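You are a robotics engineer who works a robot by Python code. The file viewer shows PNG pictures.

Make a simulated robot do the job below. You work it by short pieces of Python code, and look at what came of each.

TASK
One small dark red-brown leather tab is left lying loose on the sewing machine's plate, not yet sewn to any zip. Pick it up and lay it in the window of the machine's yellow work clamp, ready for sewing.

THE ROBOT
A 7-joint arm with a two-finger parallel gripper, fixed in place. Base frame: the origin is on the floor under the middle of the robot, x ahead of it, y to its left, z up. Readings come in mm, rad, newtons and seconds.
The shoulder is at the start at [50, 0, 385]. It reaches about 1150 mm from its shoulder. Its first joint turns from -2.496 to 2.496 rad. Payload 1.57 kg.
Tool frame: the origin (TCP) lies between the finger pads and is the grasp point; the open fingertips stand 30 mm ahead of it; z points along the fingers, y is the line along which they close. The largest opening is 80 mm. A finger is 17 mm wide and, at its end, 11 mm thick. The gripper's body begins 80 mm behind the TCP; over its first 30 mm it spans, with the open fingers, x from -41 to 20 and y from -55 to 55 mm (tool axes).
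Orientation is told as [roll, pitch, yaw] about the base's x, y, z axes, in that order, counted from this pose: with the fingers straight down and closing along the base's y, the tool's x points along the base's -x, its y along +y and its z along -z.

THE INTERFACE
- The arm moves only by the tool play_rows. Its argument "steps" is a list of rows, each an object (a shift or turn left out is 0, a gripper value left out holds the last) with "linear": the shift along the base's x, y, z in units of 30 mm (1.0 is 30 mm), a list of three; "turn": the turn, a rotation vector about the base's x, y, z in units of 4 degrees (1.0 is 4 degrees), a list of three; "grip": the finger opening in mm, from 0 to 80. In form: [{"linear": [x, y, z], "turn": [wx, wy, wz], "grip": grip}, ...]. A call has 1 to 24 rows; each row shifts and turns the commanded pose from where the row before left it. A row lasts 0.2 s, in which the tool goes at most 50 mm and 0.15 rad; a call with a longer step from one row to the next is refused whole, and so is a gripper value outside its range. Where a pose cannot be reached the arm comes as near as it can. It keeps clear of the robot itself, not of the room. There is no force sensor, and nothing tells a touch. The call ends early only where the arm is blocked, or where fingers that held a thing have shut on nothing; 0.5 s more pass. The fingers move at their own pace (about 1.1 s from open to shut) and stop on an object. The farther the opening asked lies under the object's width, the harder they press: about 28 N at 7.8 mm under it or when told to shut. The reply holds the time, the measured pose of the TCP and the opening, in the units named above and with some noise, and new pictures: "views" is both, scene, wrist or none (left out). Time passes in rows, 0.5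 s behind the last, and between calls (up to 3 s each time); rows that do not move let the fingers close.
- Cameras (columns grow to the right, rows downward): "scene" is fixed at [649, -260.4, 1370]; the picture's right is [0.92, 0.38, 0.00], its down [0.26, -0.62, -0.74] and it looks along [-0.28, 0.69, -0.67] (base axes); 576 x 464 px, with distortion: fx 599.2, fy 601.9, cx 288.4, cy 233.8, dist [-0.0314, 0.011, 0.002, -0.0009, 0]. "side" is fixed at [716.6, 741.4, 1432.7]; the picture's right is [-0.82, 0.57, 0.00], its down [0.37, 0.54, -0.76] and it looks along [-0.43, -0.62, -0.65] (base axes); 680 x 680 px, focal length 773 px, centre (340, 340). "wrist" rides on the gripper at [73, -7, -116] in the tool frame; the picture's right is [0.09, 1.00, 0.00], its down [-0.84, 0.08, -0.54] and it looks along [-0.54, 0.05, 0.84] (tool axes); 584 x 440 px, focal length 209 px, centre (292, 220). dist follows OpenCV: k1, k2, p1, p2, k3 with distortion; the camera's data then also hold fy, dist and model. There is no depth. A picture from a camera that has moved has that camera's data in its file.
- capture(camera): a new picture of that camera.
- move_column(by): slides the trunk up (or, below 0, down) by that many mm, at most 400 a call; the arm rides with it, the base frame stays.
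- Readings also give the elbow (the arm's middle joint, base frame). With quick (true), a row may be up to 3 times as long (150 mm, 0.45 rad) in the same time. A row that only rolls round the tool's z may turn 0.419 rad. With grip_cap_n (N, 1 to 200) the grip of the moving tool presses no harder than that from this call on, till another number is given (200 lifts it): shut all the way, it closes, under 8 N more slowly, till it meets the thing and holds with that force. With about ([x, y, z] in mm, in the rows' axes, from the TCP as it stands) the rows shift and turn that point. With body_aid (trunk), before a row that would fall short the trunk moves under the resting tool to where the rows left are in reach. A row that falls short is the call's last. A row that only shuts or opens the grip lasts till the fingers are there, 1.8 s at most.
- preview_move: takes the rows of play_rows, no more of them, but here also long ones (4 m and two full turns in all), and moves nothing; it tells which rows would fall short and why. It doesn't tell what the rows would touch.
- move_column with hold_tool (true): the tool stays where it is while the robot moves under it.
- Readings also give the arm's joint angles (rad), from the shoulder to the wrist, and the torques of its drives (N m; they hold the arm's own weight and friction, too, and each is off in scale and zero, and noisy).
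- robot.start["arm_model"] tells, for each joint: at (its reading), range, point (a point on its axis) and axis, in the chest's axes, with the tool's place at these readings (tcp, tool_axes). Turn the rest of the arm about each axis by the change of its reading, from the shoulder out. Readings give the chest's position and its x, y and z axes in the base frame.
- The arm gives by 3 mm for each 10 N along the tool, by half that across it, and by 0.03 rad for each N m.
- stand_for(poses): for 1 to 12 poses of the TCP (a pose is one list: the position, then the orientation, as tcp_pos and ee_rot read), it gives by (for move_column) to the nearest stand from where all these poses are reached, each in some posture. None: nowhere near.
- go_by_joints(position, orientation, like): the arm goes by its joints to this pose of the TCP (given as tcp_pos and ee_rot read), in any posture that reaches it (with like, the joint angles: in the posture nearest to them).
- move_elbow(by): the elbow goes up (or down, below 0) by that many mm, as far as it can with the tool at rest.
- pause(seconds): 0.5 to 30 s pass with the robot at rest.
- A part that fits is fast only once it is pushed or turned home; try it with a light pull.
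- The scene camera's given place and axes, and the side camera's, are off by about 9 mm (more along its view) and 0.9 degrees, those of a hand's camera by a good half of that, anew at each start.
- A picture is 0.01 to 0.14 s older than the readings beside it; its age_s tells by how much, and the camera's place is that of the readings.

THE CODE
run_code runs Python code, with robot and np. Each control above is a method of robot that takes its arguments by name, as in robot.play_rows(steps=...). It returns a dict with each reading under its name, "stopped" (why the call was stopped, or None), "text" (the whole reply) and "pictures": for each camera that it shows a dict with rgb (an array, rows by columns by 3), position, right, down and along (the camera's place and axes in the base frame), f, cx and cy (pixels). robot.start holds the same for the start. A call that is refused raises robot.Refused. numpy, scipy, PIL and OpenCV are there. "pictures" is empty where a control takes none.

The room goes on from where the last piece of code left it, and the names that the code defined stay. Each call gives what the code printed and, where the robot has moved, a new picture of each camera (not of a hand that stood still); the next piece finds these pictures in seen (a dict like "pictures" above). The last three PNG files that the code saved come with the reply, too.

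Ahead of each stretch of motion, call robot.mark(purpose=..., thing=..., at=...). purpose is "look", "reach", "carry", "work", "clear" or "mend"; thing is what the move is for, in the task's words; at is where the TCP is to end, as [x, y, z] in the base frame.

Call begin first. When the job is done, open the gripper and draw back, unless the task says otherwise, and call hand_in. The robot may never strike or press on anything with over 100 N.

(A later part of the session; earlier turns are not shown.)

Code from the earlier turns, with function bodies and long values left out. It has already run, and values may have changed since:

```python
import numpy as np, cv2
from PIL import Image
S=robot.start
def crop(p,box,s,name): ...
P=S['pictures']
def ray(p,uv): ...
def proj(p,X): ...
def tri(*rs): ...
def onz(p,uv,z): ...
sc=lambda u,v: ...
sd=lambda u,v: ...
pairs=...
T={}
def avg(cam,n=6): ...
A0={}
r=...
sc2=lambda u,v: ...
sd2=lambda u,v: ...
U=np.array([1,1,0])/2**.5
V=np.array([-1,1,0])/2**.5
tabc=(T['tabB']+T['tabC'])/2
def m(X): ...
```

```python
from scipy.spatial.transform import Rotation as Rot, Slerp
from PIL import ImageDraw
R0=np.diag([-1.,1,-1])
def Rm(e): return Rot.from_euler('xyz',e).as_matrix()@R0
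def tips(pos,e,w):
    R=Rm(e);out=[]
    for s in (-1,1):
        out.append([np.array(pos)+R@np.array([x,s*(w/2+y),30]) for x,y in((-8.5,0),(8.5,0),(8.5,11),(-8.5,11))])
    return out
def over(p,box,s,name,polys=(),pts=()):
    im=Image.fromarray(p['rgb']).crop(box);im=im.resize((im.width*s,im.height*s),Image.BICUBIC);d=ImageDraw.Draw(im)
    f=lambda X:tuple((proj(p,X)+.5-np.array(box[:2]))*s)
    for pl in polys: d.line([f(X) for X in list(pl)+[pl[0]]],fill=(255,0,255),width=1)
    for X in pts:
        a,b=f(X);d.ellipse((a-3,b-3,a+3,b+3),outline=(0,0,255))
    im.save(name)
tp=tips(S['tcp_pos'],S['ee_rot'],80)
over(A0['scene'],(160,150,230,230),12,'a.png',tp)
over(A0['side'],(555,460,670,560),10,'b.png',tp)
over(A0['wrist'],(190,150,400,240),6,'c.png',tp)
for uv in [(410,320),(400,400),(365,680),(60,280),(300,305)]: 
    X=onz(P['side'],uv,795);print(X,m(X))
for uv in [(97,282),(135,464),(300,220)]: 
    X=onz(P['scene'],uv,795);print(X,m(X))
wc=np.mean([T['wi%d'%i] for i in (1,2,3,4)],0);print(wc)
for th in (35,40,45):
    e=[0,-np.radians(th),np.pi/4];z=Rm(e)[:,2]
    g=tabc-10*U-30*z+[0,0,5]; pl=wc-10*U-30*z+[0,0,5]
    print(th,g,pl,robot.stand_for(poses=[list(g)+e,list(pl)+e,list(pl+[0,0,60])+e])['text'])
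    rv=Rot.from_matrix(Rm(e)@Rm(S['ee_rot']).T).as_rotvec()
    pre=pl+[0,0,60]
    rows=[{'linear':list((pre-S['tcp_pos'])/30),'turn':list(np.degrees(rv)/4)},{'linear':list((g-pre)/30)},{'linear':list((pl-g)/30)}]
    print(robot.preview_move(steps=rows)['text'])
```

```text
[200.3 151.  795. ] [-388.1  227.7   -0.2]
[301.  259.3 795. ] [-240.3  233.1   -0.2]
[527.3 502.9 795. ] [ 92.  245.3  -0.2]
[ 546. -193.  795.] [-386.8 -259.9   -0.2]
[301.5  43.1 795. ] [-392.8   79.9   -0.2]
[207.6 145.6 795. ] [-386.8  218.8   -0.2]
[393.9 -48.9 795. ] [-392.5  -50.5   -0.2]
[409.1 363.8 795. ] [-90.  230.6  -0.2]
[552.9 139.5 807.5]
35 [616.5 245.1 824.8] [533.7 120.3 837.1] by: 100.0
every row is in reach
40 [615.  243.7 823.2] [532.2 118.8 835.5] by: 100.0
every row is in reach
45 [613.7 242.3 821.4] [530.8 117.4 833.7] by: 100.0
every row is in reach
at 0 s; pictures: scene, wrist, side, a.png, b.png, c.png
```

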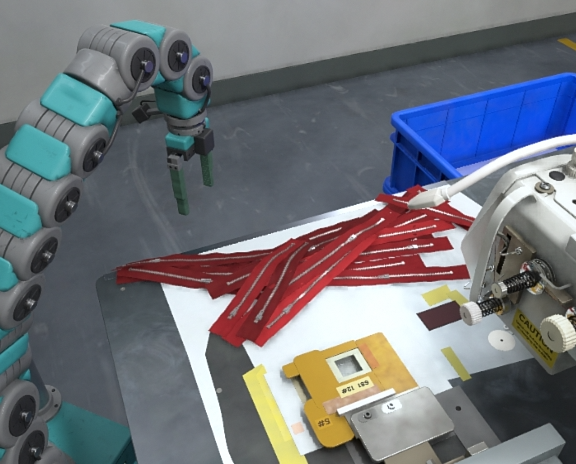

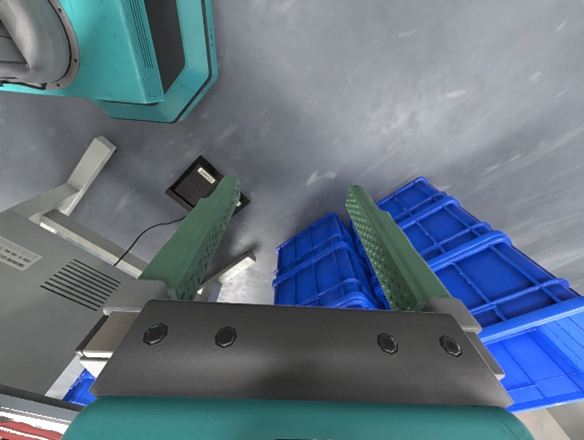

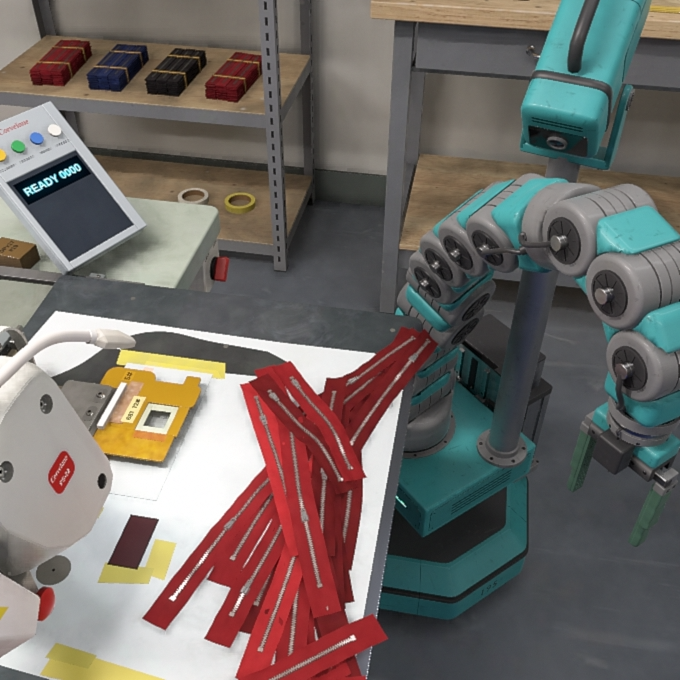

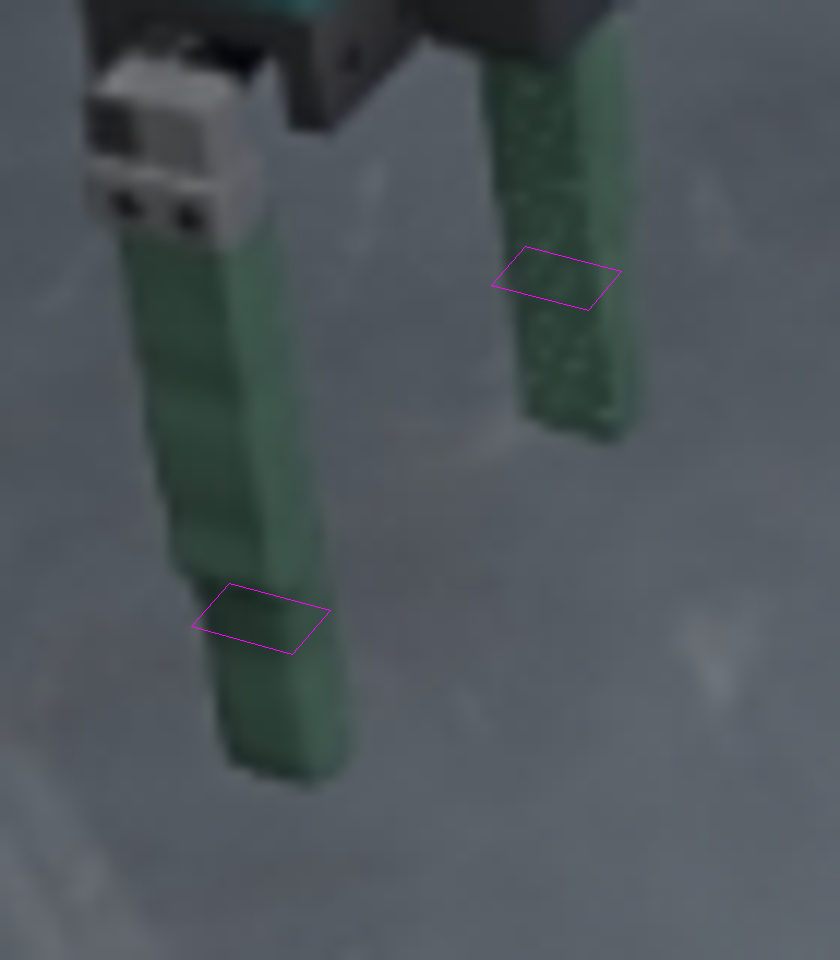

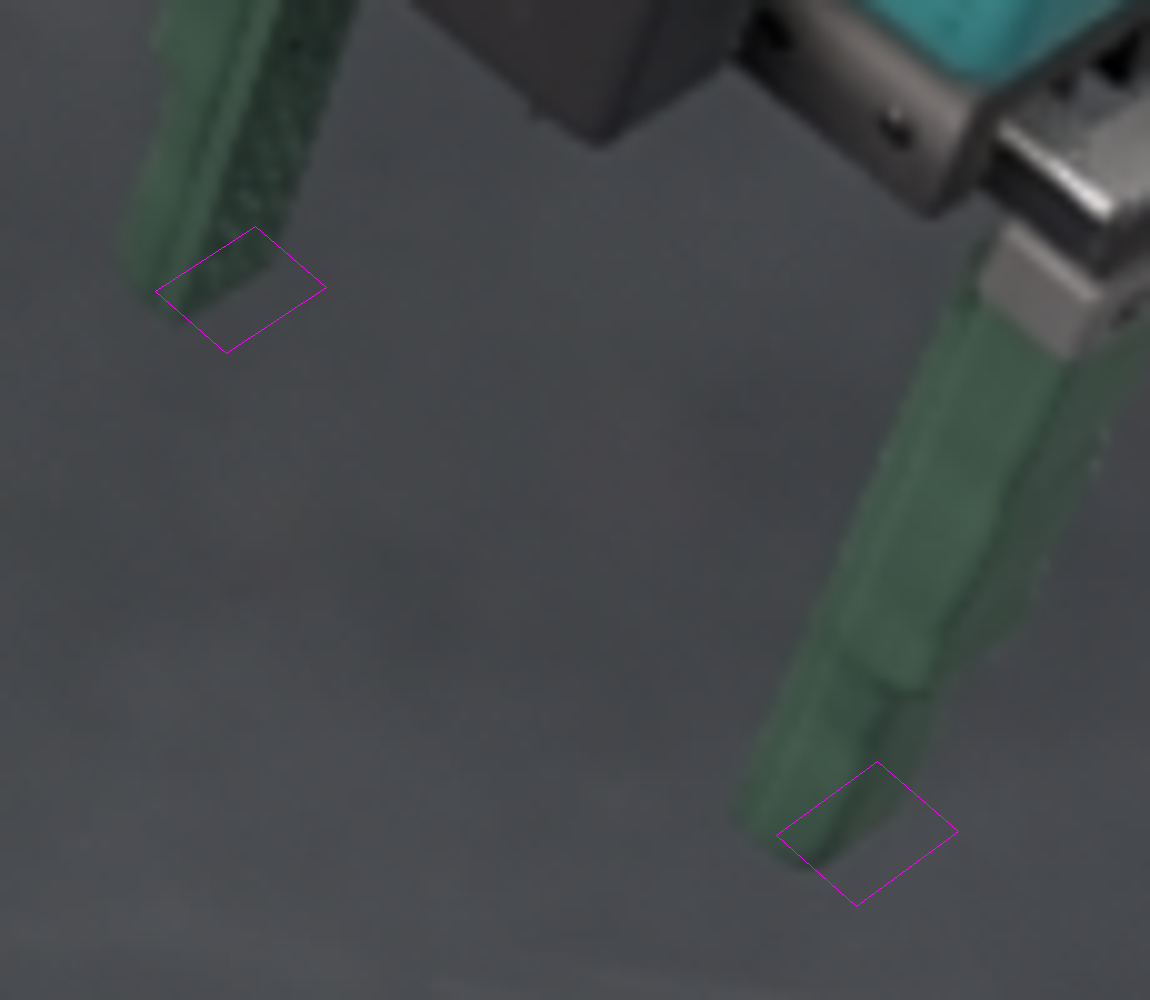

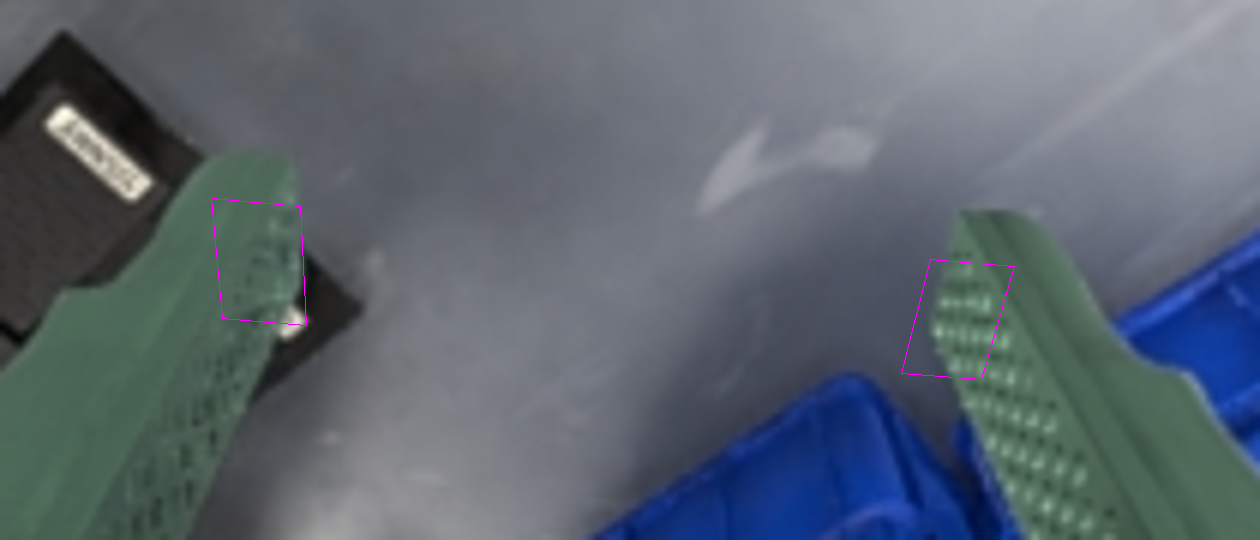

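```python
from scipy.optimize import least_squares
AM=S['arm_model'];q0=np.array(AM['at']);rng=np.array(AM['range'])
def fk(q,L=(4,70,72,72,72,72,72,60,66),base=(50,-1,0)):
    z0,l2,l23,l3,l34,l4,l45,l56,l6=L
    R=Rot.from_rotvec([0,0,-q[0]]).as_matrix();p=np.array(base,float)+[0,0,z0];pts=[p.copy()]
    def st(ax,a,l):
        nonlocal R,p
        R=R@Rot.from_rotvec(np.array(ax)*a).as_matrix();p=p+R[:,2]*l;pts.append(p.copy())
    for l in (l2,l2,l23): st([0,1,0],q[1],l)
    for l in (l3,l34): st([1,0,0],q[2],l)
    for l in (l4,l4,l4,l45): st([0,1,0],q[3],l)
    st([0,0,1],q[4],l56)
    for l in (l6,l6,60): st([0,1,0],q[5],l)
    st([0,0,1],q[6],155)
    return np.array(pts),R
def res(L):
    pts,R=fk(q0,L);pp=np.array(AM['point'])
    return np.r_[(pts[[2,4,8,9,12,13]]-pp[1:]).ravel(),pts[-1]-AM['tcp'],0.01*(L-np.array((4,70,72,72,72,72,72,60,66)))]
sol=least_squares(res,np.array((4,70,72,72,72,72,72,60,66.)));L=sol.x;print(L,sol.fun)
pts,R=fk(q0,L);Rt=R.T@np.array(AM['tool_axes']).T;print(np.round(Rt,3).tolist())
def ik(pos,Rd,col,q3,qi):
    def r(x):
        q=np.r_[x[:2],q3,x[2:]];pts,R=fk(q,L,(50,1,469+col))
        return np.r_[pts[-1]-pos,300*Rot.from_matrix(R@Rt@Rd.T).as_rotvec()]
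    idx=[0,1,3,4,5,6]
    s=least_squares(r,np.clip(qi[idx],rng[idx,0]+1e-3,rng[idx,1]-1e-3),bounds=(rng[idx,0],rng[idx,1]))
    return np.r_[s.x[:2],q3,s.x[2:]],np.linalg.norm(s.fun)
def clear(q,col):
    pts,_=fk(q,L,(50,1,469+col));best=1e9
    for a,b in zip(pts[:12],pts[1:13]):
        for t in np.linspace(0,1,5):
            x=m(a+(b-a)*t);d=np.array([max(-390-x[0],0),max(x[1]-230,0),max(x[2]-10,0,-30-x[2])]);best=min(best,np.linalg.norm(d))
    return best
e=[0,-np.radians(40),np.pi/4];Rg=Rm(e);z=Rg[:,2]
g=tabc-10*U-30*z+[0,0,5]; pl=wc-10*U-30*z+[0,0,5]
for col in (0,50,100):
  for nm,pos in(('g',g),('pl',pl)):
    for q3 in (-.2,0,.2,.4):
        q,err=ik(pos,Rg,col,q3,np.array([-.3,.1,0,.2,0,.4,1.5]))
        print(col,nm,np.round(q,2).tolist(),round(err,1),round(clear(q,col)))
print(clear(q0,0))
```

```text
[ 6.9 68.7 73.4 70.6 74.8 71.  72.  64.  71.7] [ 0.1 -0.2  0.1 -0.2  0.2 -0.  -0.  -0.   0.   0.   0.1 -0.1  0.1  0.3
 -0.   0.1  0.1 -0.   0.  -0.4  0.   0.  -0.   0.  -0.   0.  -0.  -0.
  0.   0.1]
[[1.0, 0.0, 0.0], [-0.0, 1.0, 0.003], [-0.0, -0.003, 1.0]]
0 g [0.18, 0.09, -0.2, 0.21, 0.84, 0.47, -0.61] 0.0 116
0 g [-0.24, 0.1, 0.0, 0.22, 0.35, 0.45, -0.52] 0.0 129
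0 g [-0.66, 0.09, 0.2, 0.2, -0.15, 0.45, -0.39] 0.0 131
0 g [-1.24, 0.04, 0.4, 0.14, -0.78, 0.49, -0.3] 0.0 113
0 pl [0.5, -0.02, -0.2, 0.3, 1.06, 0.54, -1.0] 0.0 166
0 pl [0.06, 0.01, 0.0, 0.31, 0.51, 0.47, -0.8] 0.0 195
0 pl [-0.37, -0.01, 0.2, 0.3, -0.07, 0.45, -0.54] 0.0 195
0 pl [-0.97, -0.09, 0.4, 0.26, -0.82, 0.49, -0.22] 0.0 195
50 g [0.11, 0.07, -0.2, 0.28, 0.86, 0.42, -0.73] 0.0 151
50 g [-0.25, 0.09, 0.0, 0.29, 0.37, 0.38, -0.59] 0.0 159
50 g [-0.6, 0.08, 0.2, 0.27, -0.14, 0.38, -0.4] 0.0 164
50 g [-1.03, 0.03, 0.4, 0.23, -0.71, 0.42, -0.23] 0.0 162
50 pl [0.4, -0.03, -0.2, 0.36, 1.03, 0.49, -1.11] 0.0 194
50 pl [0.05, -0.01, 0.0, 0.37, 0.53, 0.41, -0.89] 0.0 195
50 pl [-0.29, -0.02, 0.2, 0.36, -0.03, 0.39, -0.59] 0.0 195
50 pl [-0.7, -0.07, 0.4, 0.33, -0.67, 0.42, -0.27] 0.0 195
100 g [0.05, 0.06, -0.2, 0.33, 0.89, 0.37, -0.84] 0.0 177
100 g [-0.25, 0.08, 0.0, 0.34, 0.41, 0.32, -0.66] 0.0 174
100 g [-0.54, 0.07, 0.2, 0.33, -0.13, 0.32, -0.42] 0.0 177
100 g [-0.89, 0.03, 0.4, 0.29, -0.68, 0.35, -0.2] 0.0 183
100 pl [0.32, -0.03, -0.2, 0.41, 1.04, 0.44, -1.21] 0.0 195
100 pl [0.05, -0.02, 0.0, 0.42, 0.57, 0.36, -0.99] 0.0 195
100 pl [-0.22, -0.02, 0.2, 0.41, 0.0, 0.33, -0.66] 0.0 195
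100 pl [-0.52, -0.06, 0.4, 0.39, -0.61, 0.36, -0.31] 0.0 195
122.13684972423627
at 0 s; pictures: none, as the robot has not moved
```

```python
Z=np.array([0,0,1.])
def w(u,v,z): return tabc+u*U+v*V+z*Z
from math import comb
def bez(ctrl,n,ease=True):
    ctrl=np.array(ctrl,float);k=len(ctrl)-1;t=np.linspace(0,1,400)
    c=sum(comb(k,i)*(t**i*(1-t)**(k-i))[:,None]*ctrl[i] for i in range(k+1))
    s=np.r_[0,np.cumsum(np.linalg.norm(np.diff(c,axis=0),axis=1))];s/=s[-1]
    a=np.linspace(0,1,n+1)
    if ease:a=a*a*(3-2*a)
    return np.stack([np.interp(a,s,c[:,i]) for i in range(3)],1),a
def mkrows(ctrl,Ra,Rb,n,grip=None):
    pts,a=bez(ctrl,n);rv=Rot.from_matrix(Rb@Ra.T).as_rotvec();rows=[]
    for i in range(n):
        r={'linear':[float(x) for x in (pts[i+1]-pts[i])/30],'turn':[float(x) for x in np.degrees(rv)*(a[i+1]-a[i])/4]}
        if grip is not None:r['grip']=grip
        rows.append(r)
    return rows,pts,[Rot.from_rotvec(rv*x).as_matrix()@Ra for x in a]
p0=np.array(S['tcp_pos']);p1=w(-175,10,100)
rows,pts,Rs=mkrows([p0,w(-200,440,150),w(-260,100,150),p1],Rm(S['ee_rot']),Rg,20,44)
q=q0.copy()
for p,R in zip(pts,Rs):
    q,err=ik(p,R,0,.18,q);print(m(p),np.round(q,2).tolist(),round(err,1),round(clear(q,0)))
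print(robot.preview_move(steps=rows)['text'])
```

```text
[-189.1  483.6  -58.5] [-1.72, 0.11, 0.18, 0.18, -0.38, 0.68, 1.42] 0.2 121
[-189.3  482.7  -54.5] [-1.73, 0.11, 0.18, 0.18, -0.39, 0.68, 1.41] 1.7 122
[-190.   479.7  -43.1] [-1.74, 0.1, 0.18, 0.18, -0.41, 0.68, 1.4] 6.1 125
[-191.3  473.6  -25.6] [-1.76, 0.09, 0.18, 0.18, -0.45, 0.68, 1.38] 12.6 129
[-193.5  463.    -3.5] [-1.78, 0.08, 0.18, 0.18, -0.49, 0.68, 1.34] 20.1 135
[-196.5  446.5   20.9] [-1.8, 0.06, 0.18, 0.18, -0.55, 0.68, 1.29] 27.5 142
[-200.4  423.5   45.4] [-1.81, 0.04, 0.18, 0.19, -0.61, 0.68, 1.23] 33.5 152
[-204.9  394.1   68. ] [-1.82, 0.02, 0.18, 0.19, -0.68, 0.68, 1.16] 37.2 162
[-209.4  359.5   87.3] [-1.81, -0.01, 0.18, 0.2, -0.74, 0.68, 1.06] 37.9 173
[-213.6  321.2  102.7] [-1.79, -0.03, 0.18, 0.21, -0.79, 0.68, 0.95] 35.4 184
[-217.   280.5  114.2] [-1.75, -0.04, 0.18, 0.21, -0.83, 0.68, 0.83] 29.4 194
[-219.2  238.8  122. ] [-1.7, -0.06, 0.18, 0.2, -0.86, 0.68, 0.69] 19.9 204
[-219.8  197.4  126.3] [-1.62, -0.06, 0.18, 0.2, -0.86, 0.68, 0.53] 7.2 213
[-218.6  157.6  127.5] [-1.44, -0.06, 0.18, 0.19, -0.78, 0.66, 0.35] 0.0 225
[-215.2  120.5  126. ] [-1.19, -0.06, 0.18, 0.21, -0.62, 0.62, 0.17] 0.0 238
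[-209.6   87.2  122.4] [-0.96, -0.05, 0.18, 0.22, -0.47, 0.59, -0.0] 0.0 237
[-202.1   59.   117.2] [-0.78, -0.04, 0.18, 0.22, -0.34, 0.56, -0.15] 0.0 232
[-193.1   37.   111.2] [-0.66, -0.02, 0.18, 0.23, -0.24, 0.54, -0.27] 0.0 227
[-184.3   21.6  105.6] [-0.58, -0.01, 0.18, 0.23, -0.17, 0.53, -0.35] 0.0 222
[-177.6   12.8  101.5] [-0.54, -0.01, 0.18, 0.23, -0.14, 0.52, -0.4] 0.0 218
[-175.   10.  100.] [-0.53, -0.01, 0.18, 0.23, -0.12, 0.51, -0.41] 0.0 217
would fall short: row 3, 4, 5, 6, 7 (row 3: joint 6 at its end (1 is at the shoulder); short by 13.0 mm and 0.017 rad; another posture of the arm reaches the last pose; with body_aid the robot looks for a place from which the rows are in reach)
at 0 s; pictures: scene, wrist, side
```

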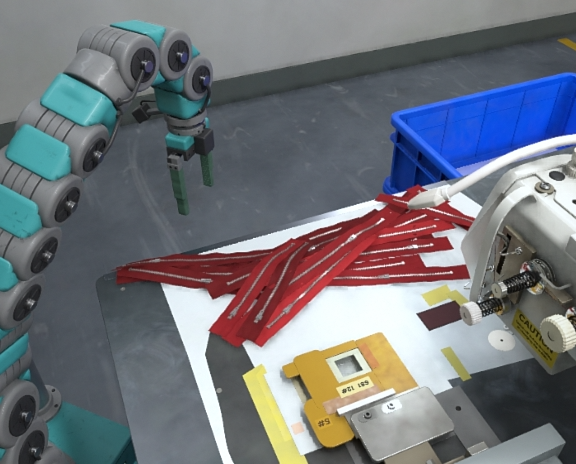

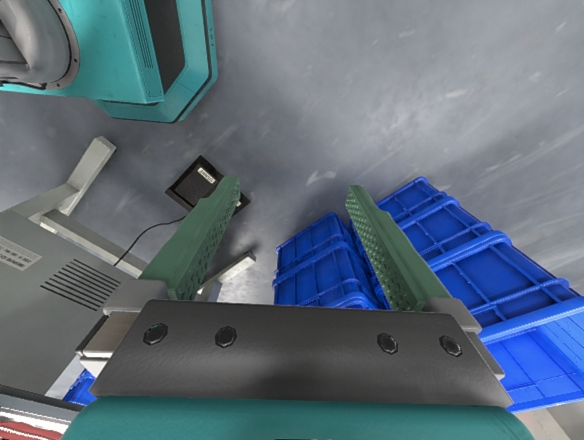

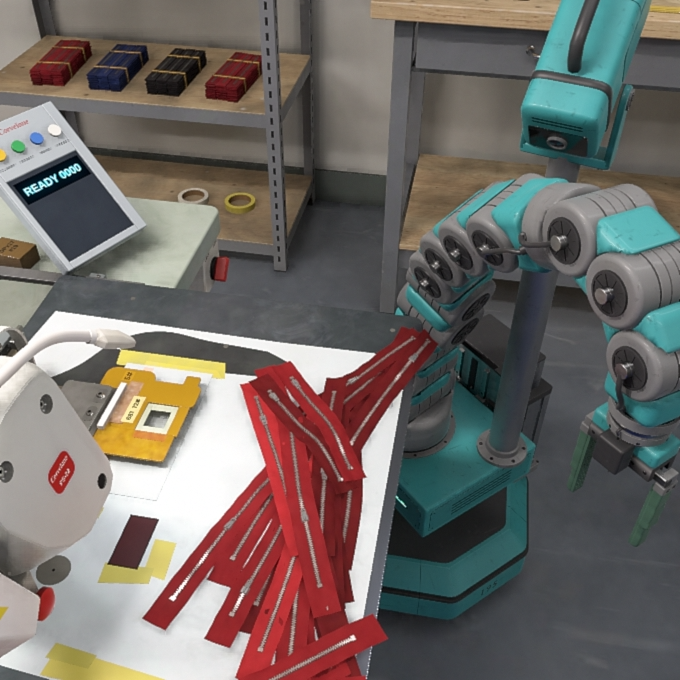

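```python
qe,_=ik(p1,Rg,0,.18,q)
n=20;sm=lambda a:(lambda b:b*b*(3-2*b))(np.clip(a,0,1))
pts=[];Rs=[]
for i in range(n+1):
    t=i/n;a=np.array([sm((t-.1)/.9),sm(t/.6),sm(t),sm(t),sm(t),sm(t/.55),sm(t)])
    q=q0+(qe-q0)*a;pp,R=fk(q,L,(50,1,469));pts.append(pp[-1]);Rs.append(R@Rt)
    print(m(pp[-1]),round(clear(q,0)),round(np.degrees(np.arccos(-R[2,2]))))
d0=p0-pts[0];pts=[p+d0*(1-sm(i/n)) for i,p in enumerate(pts)];Rs[0]=Rm(S['ee_rot'])
def torows(pts,Rs,grip=None):
    rows=[]
    for i in range(len(pts)-1):
        r={'linear':[float(x) for x in (pts[i+1]-pts[i])/30],'turn':[float(x) for x in np.degrees(Rot.from_matrix(Rs[i+1]@Rs[i].T).as_rotvec())/4]}
        if grip is not None:r['grip']=grip
        rows.append(r)
    return rows
rows=torows(pts,Rs,42)
print(max(np.linalg.norm(r['linear'])*30 for r in rows),max(np.radians(np.linalg.norm(r['turn'])*4) for r in rows))
print(robot.preview_move(steps=rows)['text'])
```

```text
[-190.8  482.2  -55.8] 122 0
[-189.7  483.3  -52.6] 123 1
[-187.2  486.3  -43.6] 124 4
[-181.   486.2  -29.3] 126 8
[-170.   478.1  -10.4] 129 13
[-155.9  462.    12.2] 134 18
[-140.9  437.8   37.3] 142 24
[-127.3  406.2   63.1] 152 30
[-116.8  368.5   87.4] 164 35
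[-110.7  326.8  107.8] 175 39
[-109.2  283.4  121.9] 187 41
[-112.2  240.6  127.5] 197 43
[-116.5  200.   125.2] 203 42
[-121.5  161.5  120. ] 208 42
[-129.2  125.4  115.3] 212 41
[-138.6   92.9  111. ] 215 41
[-148.9   64.7  107.3] 215 41
[-158.8   41.7  104.2] 216 40
[-167.2   24.5  101.9] 217 40
[-172.9   13.8  100.5] 217 40
[-175.   10.  100.] 217 40
46.985690929448786 0.11743081257494406
every row is in reach
at 0 s; pictures: scene, wrist, side
```

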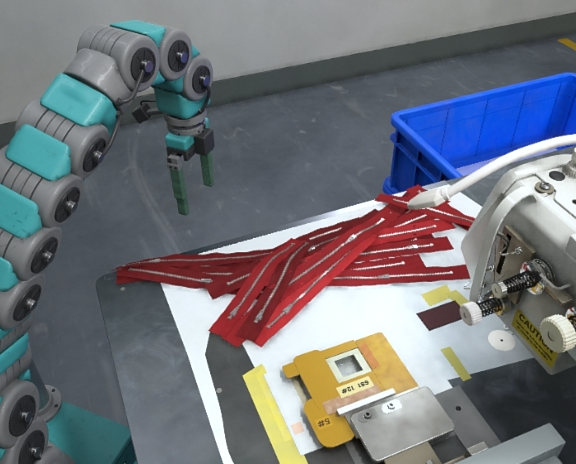

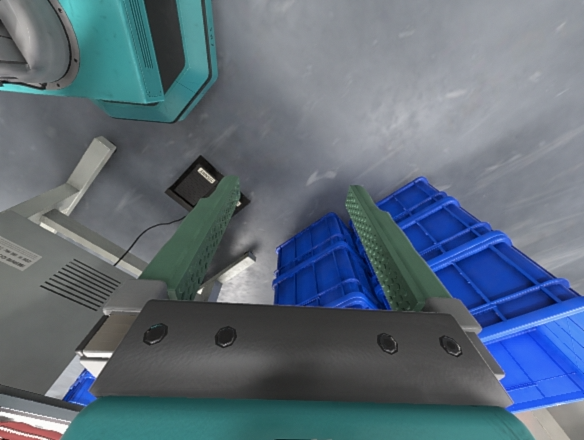

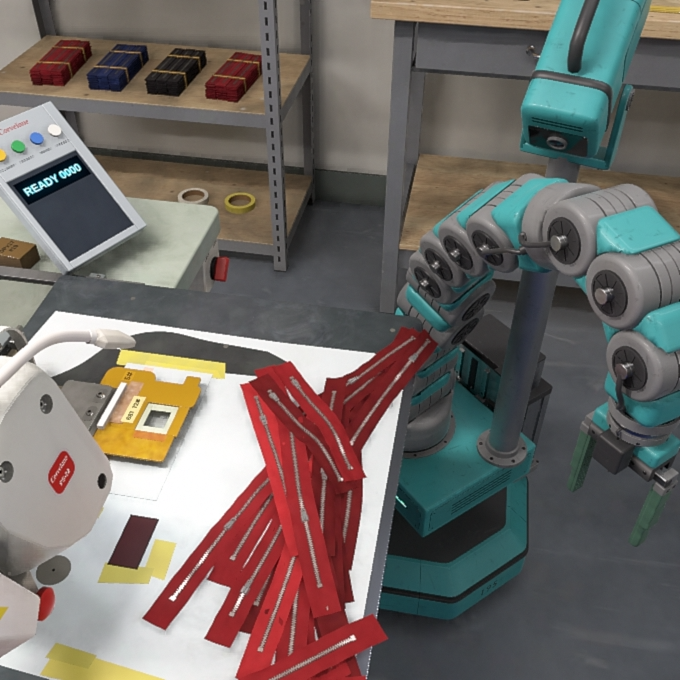

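```python
robot.mark(purpose='reach',thing='leather tab',at=[float(x) for x in p1])
r1=robot.play_rows(steps=rows);print(r1['text']);print(p1)
A1={}
for c in ['scene','side','wrist']: A1[c],_=avg(c)
crop(A1['wrist'],(0,0,584,330),3,'a.png')
tp=tips(r1['tcp_pos'],r1['ee_rot'],r1['gripper_width'])
over(A1['scene'],(200,180,480,420),5,'b.png',tp)
over(A1['side'],(60,260,280,600),4,'c.png',tp)
```

```text
time: 5.1
tcp_pos: [505.5, 146.7, 896.8]
ee_rot: [0.002, -0.697, 0.787]
gripper_width: 41.8
joint angles: [-1.395, -0.119, 0.349, 0.202, -1.054, 0.572, -0.08]
joint torques: [-0.22, 0.39, -6.15, -0.79, 0.23, -0.65, 0.1]
elbow: [232.3, -101.2, 964.5]
joints allow a turn about the tool's z of: [3.316, -3.142]
trunk travel left (down, up): [-105.0, 105.0]
chest position: [0.8, 0.5, 468.9]
chest axes: [[1.0, 0.0, -0.0008], [0.0, 1.0, -0.0006], [0.0008, 0.0006, 1.0]]
[504.9 147.7 895.2]
at 5 s; pictures: scene, wrist, side, a.png, b.png, c.png
```

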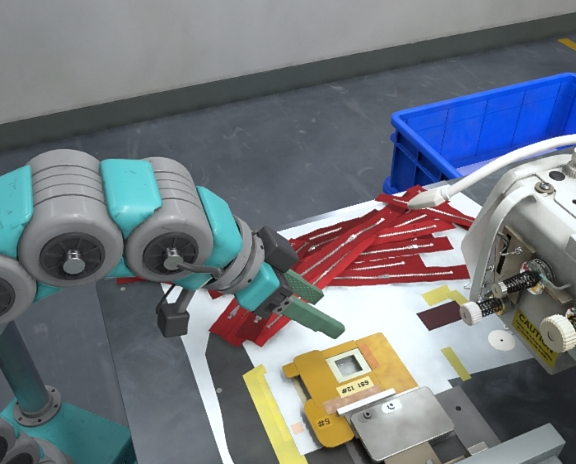

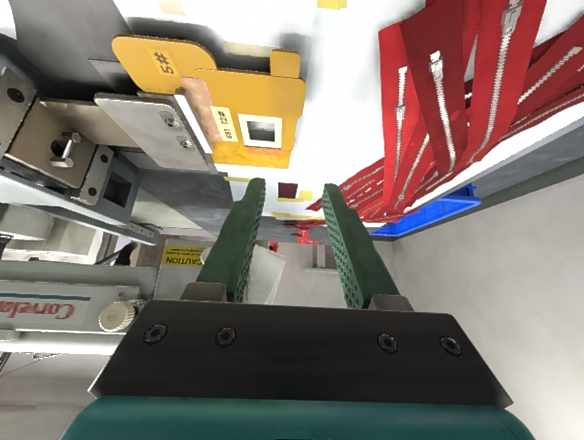

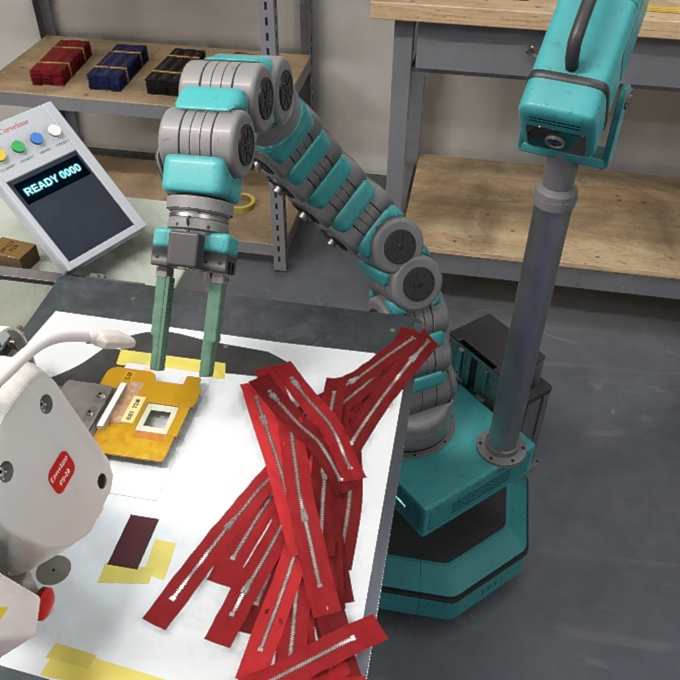

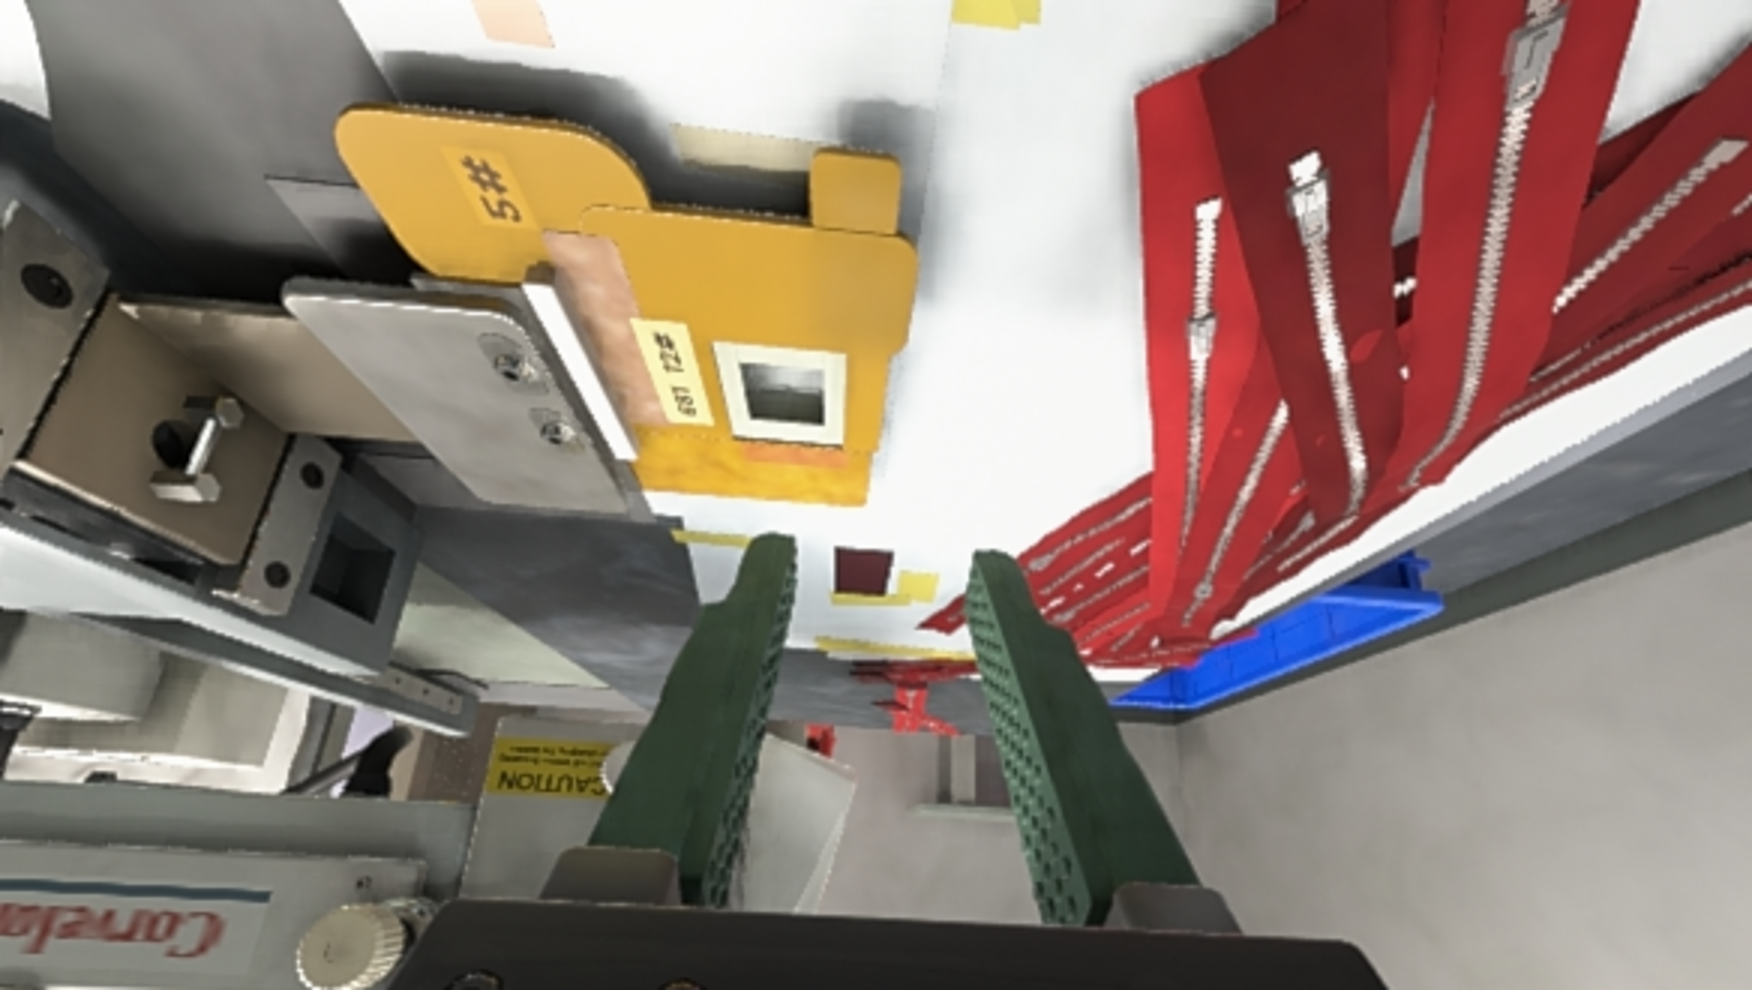

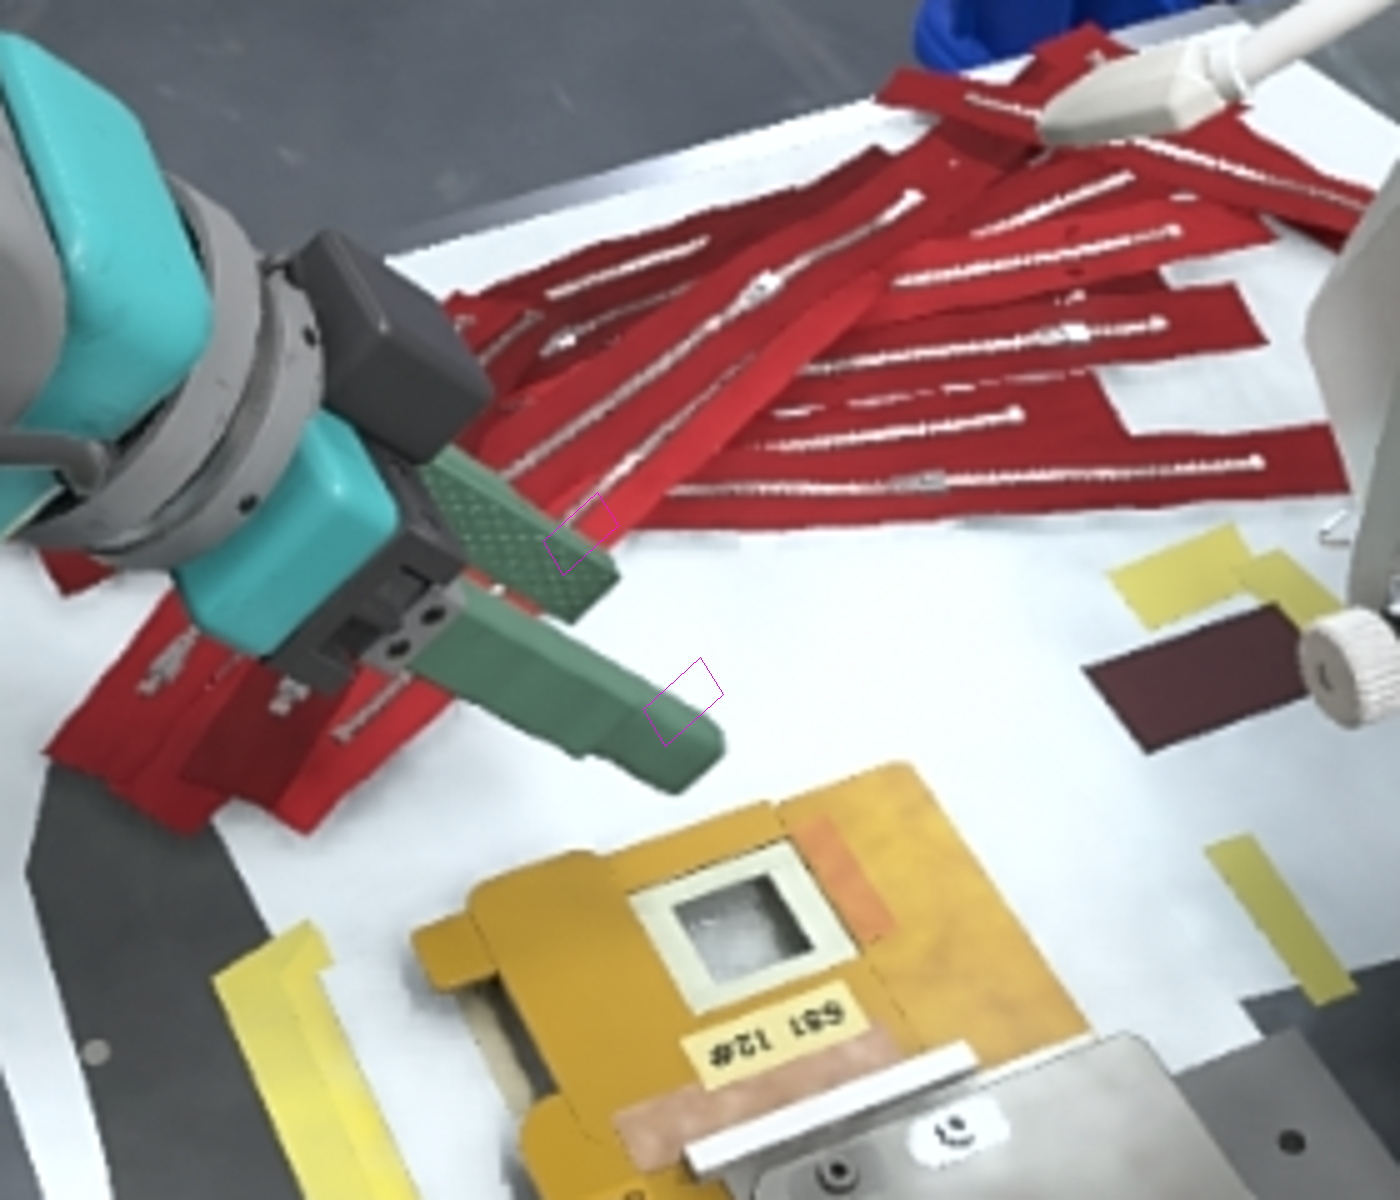

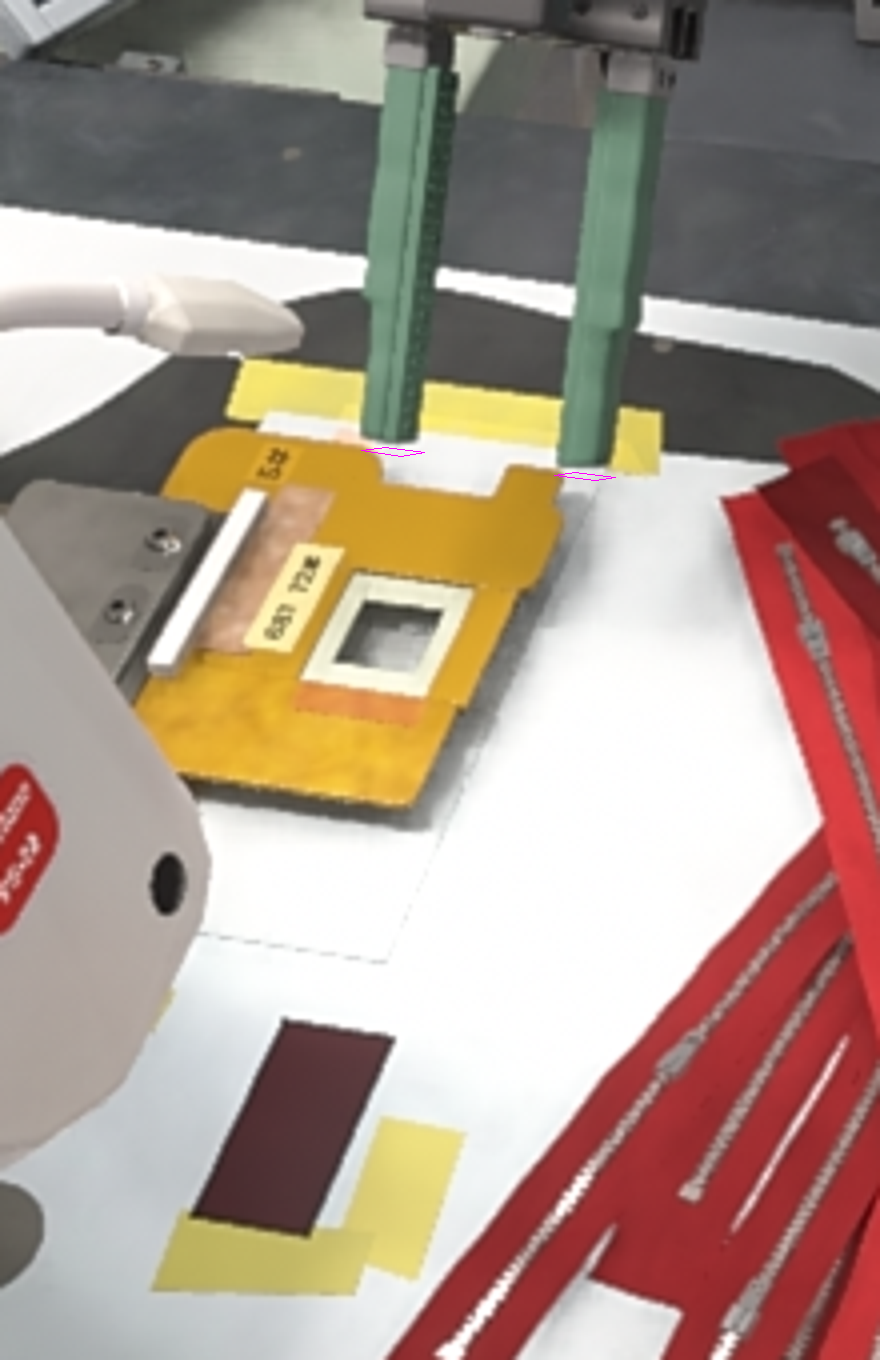

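```python
crop(A1['scene'],(270,275,355,345),14,'a.png')
crop(A1['side'],(140,340,225,385),14,'b.png')
crop(A1['wrist'],(200,95,360,235),8,'c.png')
```

```text
at 5 s; pictures: a.png, b.png, c.png
```

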